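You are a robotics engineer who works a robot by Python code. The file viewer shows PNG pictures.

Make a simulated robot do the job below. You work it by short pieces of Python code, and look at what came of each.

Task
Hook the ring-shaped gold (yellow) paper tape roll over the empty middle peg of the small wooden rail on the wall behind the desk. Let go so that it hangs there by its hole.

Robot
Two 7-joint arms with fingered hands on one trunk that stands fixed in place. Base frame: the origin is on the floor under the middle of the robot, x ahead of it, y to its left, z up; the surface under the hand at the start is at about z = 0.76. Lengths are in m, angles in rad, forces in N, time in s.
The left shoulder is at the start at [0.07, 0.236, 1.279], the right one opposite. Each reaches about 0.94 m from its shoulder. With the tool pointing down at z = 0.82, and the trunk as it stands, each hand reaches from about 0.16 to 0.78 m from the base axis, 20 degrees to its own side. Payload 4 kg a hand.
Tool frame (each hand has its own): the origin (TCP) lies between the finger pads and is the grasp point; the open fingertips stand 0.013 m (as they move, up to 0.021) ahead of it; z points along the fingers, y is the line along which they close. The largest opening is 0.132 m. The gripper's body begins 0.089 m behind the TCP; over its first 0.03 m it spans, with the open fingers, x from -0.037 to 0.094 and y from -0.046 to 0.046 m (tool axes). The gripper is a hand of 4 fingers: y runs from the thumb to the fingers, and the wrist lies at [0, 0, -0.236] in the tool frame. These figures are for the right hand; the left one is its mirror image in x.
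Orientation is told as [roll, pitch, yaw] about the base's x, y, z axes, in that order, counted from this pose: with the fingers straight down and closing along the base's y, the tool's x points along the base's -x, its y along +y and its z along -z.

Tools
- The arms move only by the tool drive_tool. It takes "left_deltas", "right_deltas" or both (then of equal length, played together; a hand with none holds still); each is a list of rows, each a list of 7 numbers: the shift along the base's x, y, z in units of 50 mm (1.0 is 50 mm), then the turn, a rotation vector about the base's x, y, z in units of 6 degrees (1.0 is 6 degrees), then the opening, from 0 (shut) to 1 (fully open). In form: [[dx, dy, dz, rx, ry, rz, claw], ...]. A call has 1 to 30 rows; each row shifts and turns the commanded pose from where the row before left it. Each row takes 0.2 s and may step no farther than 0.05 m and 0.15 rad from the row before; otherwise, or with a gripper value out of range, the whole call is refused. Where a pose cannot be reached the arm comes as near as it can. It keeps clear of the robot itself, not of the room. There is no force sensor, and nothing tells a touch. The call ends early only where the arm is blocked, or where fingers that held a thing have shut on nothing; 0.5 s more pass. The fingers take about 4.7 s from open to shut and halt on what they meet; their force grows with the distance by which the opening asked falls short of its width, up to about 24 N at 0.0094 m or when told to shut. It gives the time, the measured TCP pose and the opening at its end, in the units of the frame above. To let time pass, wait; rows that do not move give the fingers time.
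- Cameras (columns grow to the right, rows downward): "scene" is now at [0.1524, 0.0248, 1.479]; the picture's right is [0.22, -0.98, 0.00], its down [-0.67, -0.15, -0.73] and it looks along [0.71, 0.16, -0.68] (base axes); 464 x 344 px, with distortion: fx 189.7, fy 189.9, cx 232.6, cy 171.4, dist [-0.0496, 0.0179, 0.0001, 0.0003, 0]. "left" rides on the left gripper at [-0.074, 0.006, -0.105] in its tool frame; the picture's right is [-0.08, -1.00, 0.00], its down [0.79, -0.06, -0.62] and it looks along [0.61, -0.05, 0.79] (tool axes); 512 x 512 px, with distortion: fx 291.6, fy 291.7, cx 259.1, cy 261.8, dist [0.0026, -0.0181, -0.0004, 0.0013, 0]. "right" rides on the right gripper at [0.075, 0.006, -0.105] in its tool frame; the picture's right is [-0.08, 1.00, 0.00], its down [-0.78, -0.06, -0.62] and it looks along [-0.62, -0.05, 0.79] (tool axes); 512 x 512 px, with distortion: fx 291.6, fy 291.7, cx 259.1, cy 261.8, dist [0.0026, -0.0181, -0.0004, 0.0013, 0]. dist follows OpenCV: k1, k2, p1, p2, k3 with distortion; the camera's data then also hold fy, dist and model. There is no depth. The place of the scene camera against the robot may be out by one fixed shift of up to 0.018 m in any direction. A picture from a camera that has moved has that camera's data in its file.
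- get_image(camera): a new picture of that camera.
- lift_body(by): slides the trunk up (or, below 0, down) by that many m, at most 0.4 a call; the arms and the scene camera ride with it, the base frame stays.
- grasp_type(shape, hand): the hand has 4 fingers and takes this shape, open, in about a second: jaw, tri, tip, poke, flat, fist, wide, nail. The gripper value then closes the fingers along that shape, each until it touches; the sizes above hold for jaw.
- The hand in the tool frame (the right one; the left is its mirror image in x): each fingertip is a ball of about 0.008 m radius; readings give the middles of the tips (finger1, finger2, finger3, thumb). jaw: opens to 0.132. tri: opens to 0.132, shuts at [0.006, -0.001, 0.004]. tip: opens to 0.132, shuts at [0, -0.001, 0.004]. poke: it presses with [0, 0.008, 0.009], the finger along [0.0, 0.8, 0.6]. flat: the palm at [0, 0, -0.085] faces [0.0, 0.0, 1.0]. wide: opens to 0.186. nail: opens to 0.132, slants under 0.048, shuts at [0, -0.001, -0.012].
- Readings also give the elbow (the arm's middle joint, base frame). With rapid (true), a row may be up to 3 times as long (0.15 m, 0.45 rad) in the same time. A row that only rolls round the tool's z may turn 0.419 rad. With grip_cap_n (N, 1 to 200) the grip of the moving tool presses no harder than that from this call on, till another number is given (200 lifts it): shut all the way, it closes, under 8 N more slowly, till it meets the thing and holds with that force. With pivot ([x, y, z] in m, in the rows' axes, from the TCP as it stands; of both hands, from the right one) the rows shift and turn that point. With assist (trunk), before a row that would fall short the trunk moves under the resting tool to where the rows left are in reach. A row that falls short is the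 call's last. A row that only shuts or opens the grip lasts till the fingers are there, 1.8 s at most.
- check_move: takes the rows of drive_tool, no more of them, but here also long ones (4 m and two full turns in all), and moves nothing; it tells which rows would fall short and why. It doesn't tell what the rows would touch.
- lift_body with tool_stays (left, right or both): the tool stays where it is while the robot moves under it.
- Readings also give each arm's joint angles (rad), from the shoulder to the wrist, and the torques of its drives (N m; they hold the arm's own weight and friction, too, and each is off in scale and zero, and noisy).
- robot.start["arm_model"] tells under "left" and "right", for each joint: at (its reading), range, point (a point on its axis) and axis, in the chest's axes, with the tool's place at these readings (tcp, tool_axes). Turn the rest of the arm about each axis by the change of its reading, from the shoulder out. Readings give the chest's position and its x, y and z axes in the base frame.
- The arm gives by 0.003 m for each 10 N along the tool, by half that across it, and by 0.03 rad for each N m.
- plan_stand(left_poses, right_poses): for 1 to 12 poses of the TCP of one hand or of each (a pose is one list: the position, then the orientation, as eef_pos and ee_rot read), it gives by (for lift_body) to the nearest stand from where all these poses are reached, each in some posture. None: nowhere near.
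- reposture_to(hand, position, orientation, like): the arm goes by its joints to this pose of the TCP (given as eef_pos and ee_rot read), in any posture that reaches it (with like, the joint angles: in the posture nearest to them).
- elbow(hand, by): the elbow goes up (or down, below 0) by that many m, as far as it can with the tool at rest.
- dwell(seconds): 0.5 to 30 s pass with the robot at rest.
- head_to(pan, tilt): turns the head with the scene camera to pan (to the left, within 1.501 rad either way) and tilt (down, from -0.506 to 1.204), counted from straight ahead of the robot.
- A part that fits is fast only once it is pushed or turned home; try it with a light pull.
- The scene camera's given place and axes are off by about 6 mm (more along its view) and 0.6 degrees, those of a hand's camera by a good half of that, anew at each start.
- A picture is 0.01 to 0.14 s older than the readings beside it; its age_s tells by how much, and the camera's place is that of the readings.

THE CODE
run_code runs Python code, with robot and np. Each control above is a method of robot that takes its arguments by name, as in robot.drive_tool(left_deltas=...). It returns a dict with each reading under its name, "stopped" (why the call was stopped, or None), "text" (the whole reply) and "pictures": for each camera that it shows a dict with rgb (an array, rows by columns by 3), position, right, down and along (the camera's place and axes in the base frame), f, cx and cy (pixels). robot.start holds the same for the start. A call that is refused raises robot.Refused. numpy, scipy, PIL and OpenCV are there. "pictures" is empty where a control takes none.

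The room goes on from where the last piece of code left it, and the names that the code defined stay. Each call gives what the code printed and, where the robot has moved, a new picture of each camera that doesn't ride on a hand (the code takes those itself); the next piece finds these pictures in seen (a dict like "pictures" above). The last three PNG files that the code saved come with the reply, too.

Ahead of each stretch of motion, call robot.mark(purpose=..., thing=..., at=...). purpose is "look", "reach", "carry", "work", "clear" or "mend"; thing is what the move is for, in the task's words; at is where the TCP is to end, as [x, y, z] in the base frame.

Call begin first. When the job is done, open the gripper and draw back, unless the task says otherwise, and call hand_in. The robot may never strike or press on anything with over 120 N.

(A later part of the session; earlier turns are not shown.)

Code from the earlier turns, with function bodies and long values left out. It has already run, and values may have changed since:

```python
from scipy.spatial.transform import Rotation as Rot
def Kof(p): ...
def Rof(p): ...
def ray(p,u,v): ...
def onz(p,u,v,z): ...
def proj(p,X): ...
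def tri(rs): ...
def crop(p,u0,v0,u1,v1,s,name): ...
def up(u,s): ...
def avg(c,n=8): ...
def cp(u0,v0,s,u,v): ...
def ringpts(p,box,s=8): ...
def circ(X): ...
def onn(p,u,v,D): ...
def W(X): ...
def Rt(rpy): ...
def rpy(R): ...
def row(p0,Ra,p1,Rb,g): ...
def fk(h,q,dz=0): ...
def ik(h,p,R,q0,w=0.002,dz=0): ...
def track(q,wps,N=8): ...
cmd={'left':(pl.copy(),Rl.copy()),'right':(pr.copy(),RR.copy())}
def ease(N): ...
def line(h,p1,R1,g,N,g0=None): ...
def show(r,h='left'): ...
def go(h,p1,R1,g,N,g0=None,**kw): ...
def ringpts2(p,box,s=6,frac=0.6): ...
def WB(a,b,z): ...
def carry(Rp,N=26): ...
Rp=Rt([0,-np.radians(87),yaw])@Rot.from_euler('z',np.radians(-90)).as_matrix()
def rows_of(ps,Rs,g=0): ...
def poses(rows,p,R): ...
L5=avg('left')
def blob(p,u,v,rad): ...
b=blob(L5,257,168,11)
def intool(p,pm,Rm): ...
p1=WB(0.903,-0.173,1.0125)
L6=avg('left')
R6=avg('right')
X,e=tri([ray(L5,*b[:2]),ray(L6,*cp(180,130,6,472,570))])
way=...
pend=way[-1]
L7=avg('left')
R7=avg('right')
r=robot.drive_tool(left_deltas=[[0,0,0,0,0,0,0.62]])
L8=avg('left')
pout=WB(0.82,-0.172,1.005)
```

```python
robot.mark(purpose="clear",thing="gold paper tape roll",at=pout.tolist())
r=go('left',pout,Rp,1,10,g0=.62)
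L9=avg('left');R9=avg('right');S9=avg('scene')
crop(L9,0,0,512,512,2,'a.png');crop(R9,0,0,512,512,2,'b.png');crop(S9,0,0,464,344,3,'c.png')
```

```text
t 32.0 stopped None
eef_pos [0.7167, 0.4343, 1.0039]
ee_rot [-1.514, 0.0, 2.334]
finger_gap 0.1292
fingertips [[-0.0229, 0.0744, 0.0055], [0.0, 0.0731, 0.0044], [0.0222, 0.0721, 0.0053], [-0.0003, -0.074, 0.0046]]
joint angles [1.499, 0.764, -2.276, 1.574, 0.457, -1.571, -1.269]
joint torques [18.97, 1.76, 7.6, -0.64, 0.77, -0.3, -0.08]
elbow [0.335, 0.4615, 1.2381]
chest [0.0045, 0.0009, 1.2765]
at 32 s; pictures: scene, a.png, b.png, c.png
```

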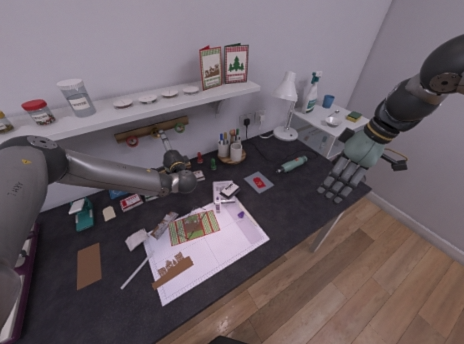

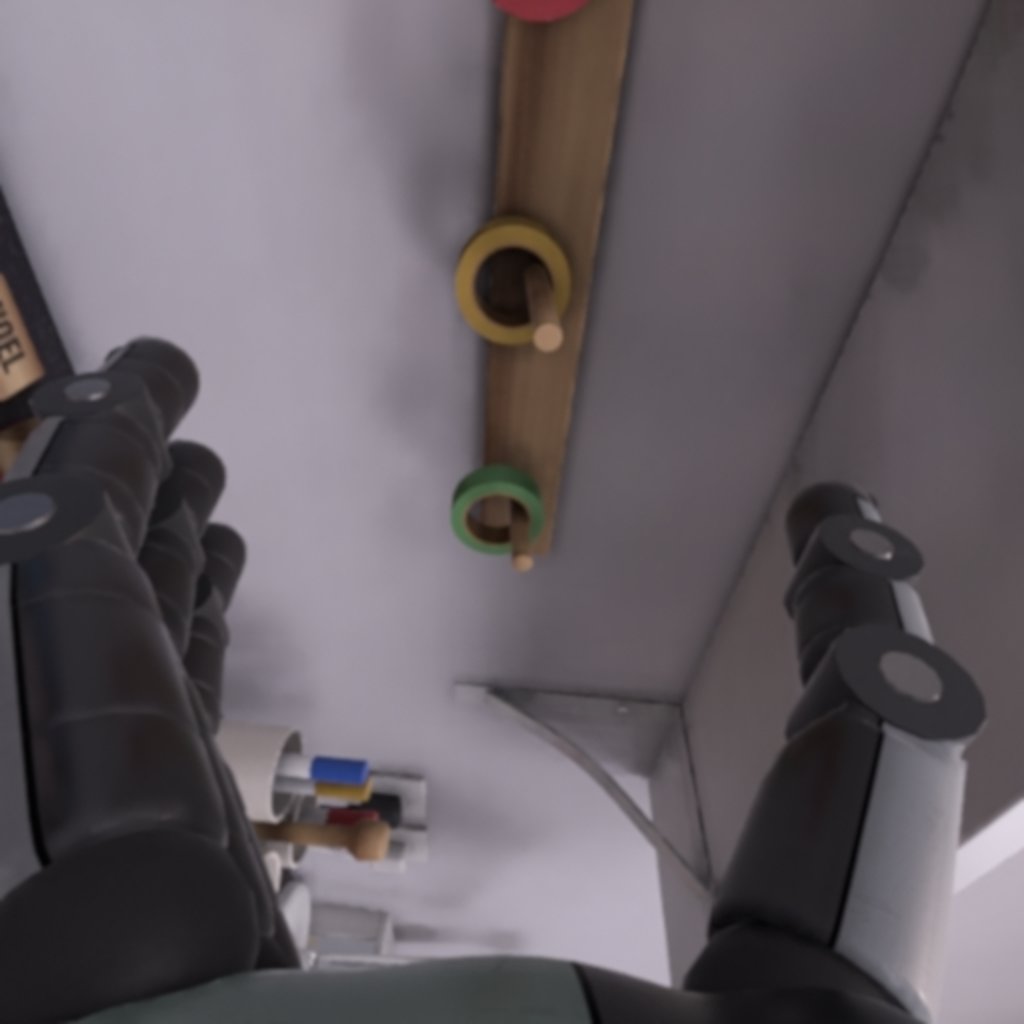

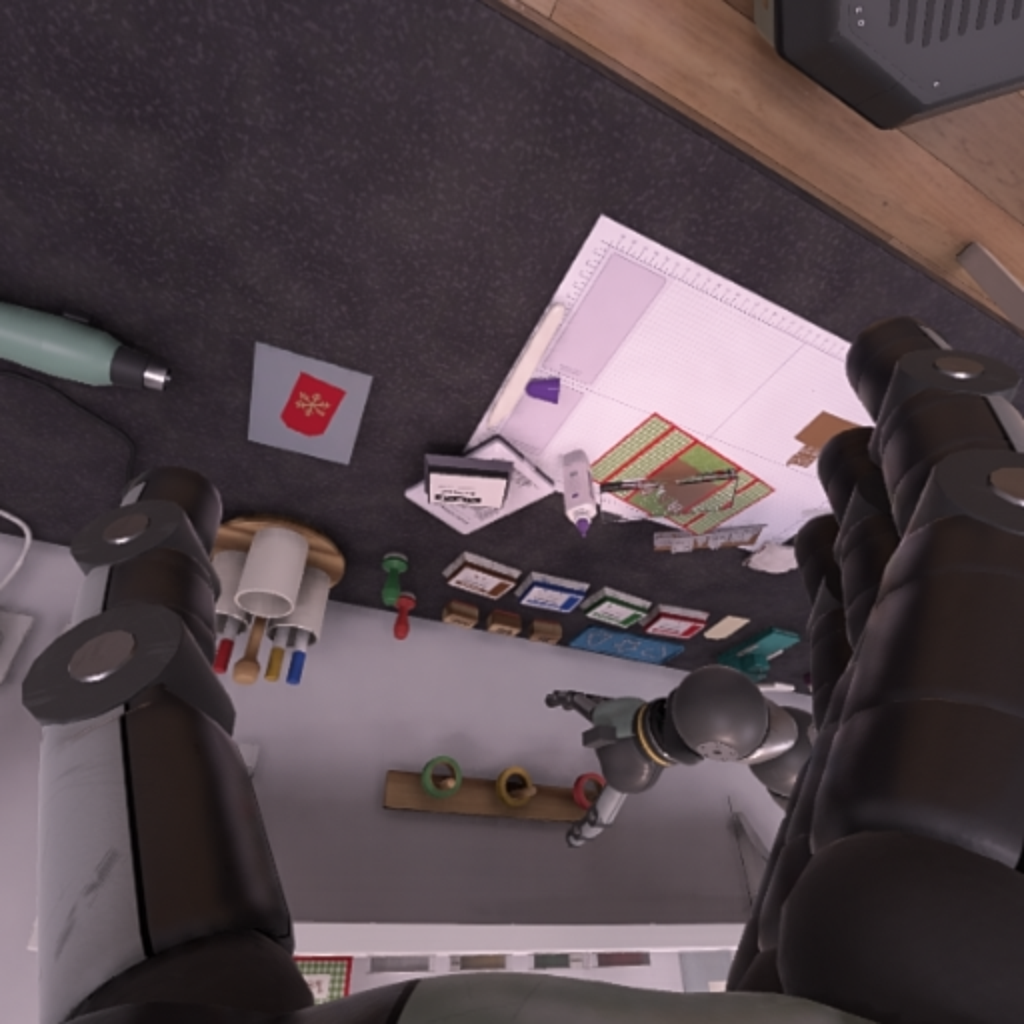

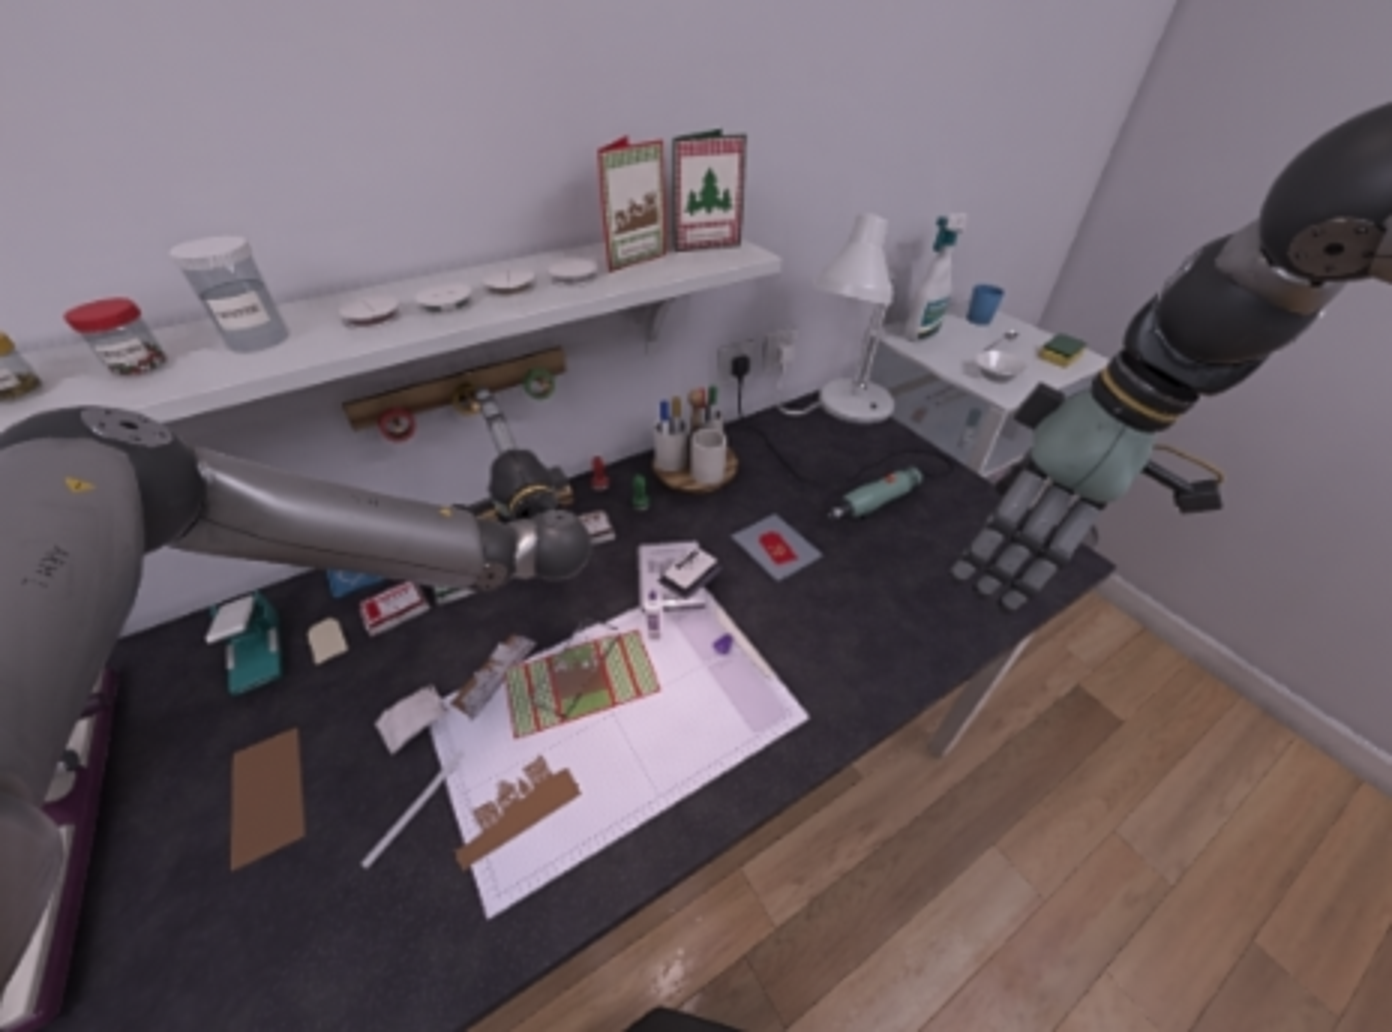

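Request:
hand_in()

```text
Handed in.
```

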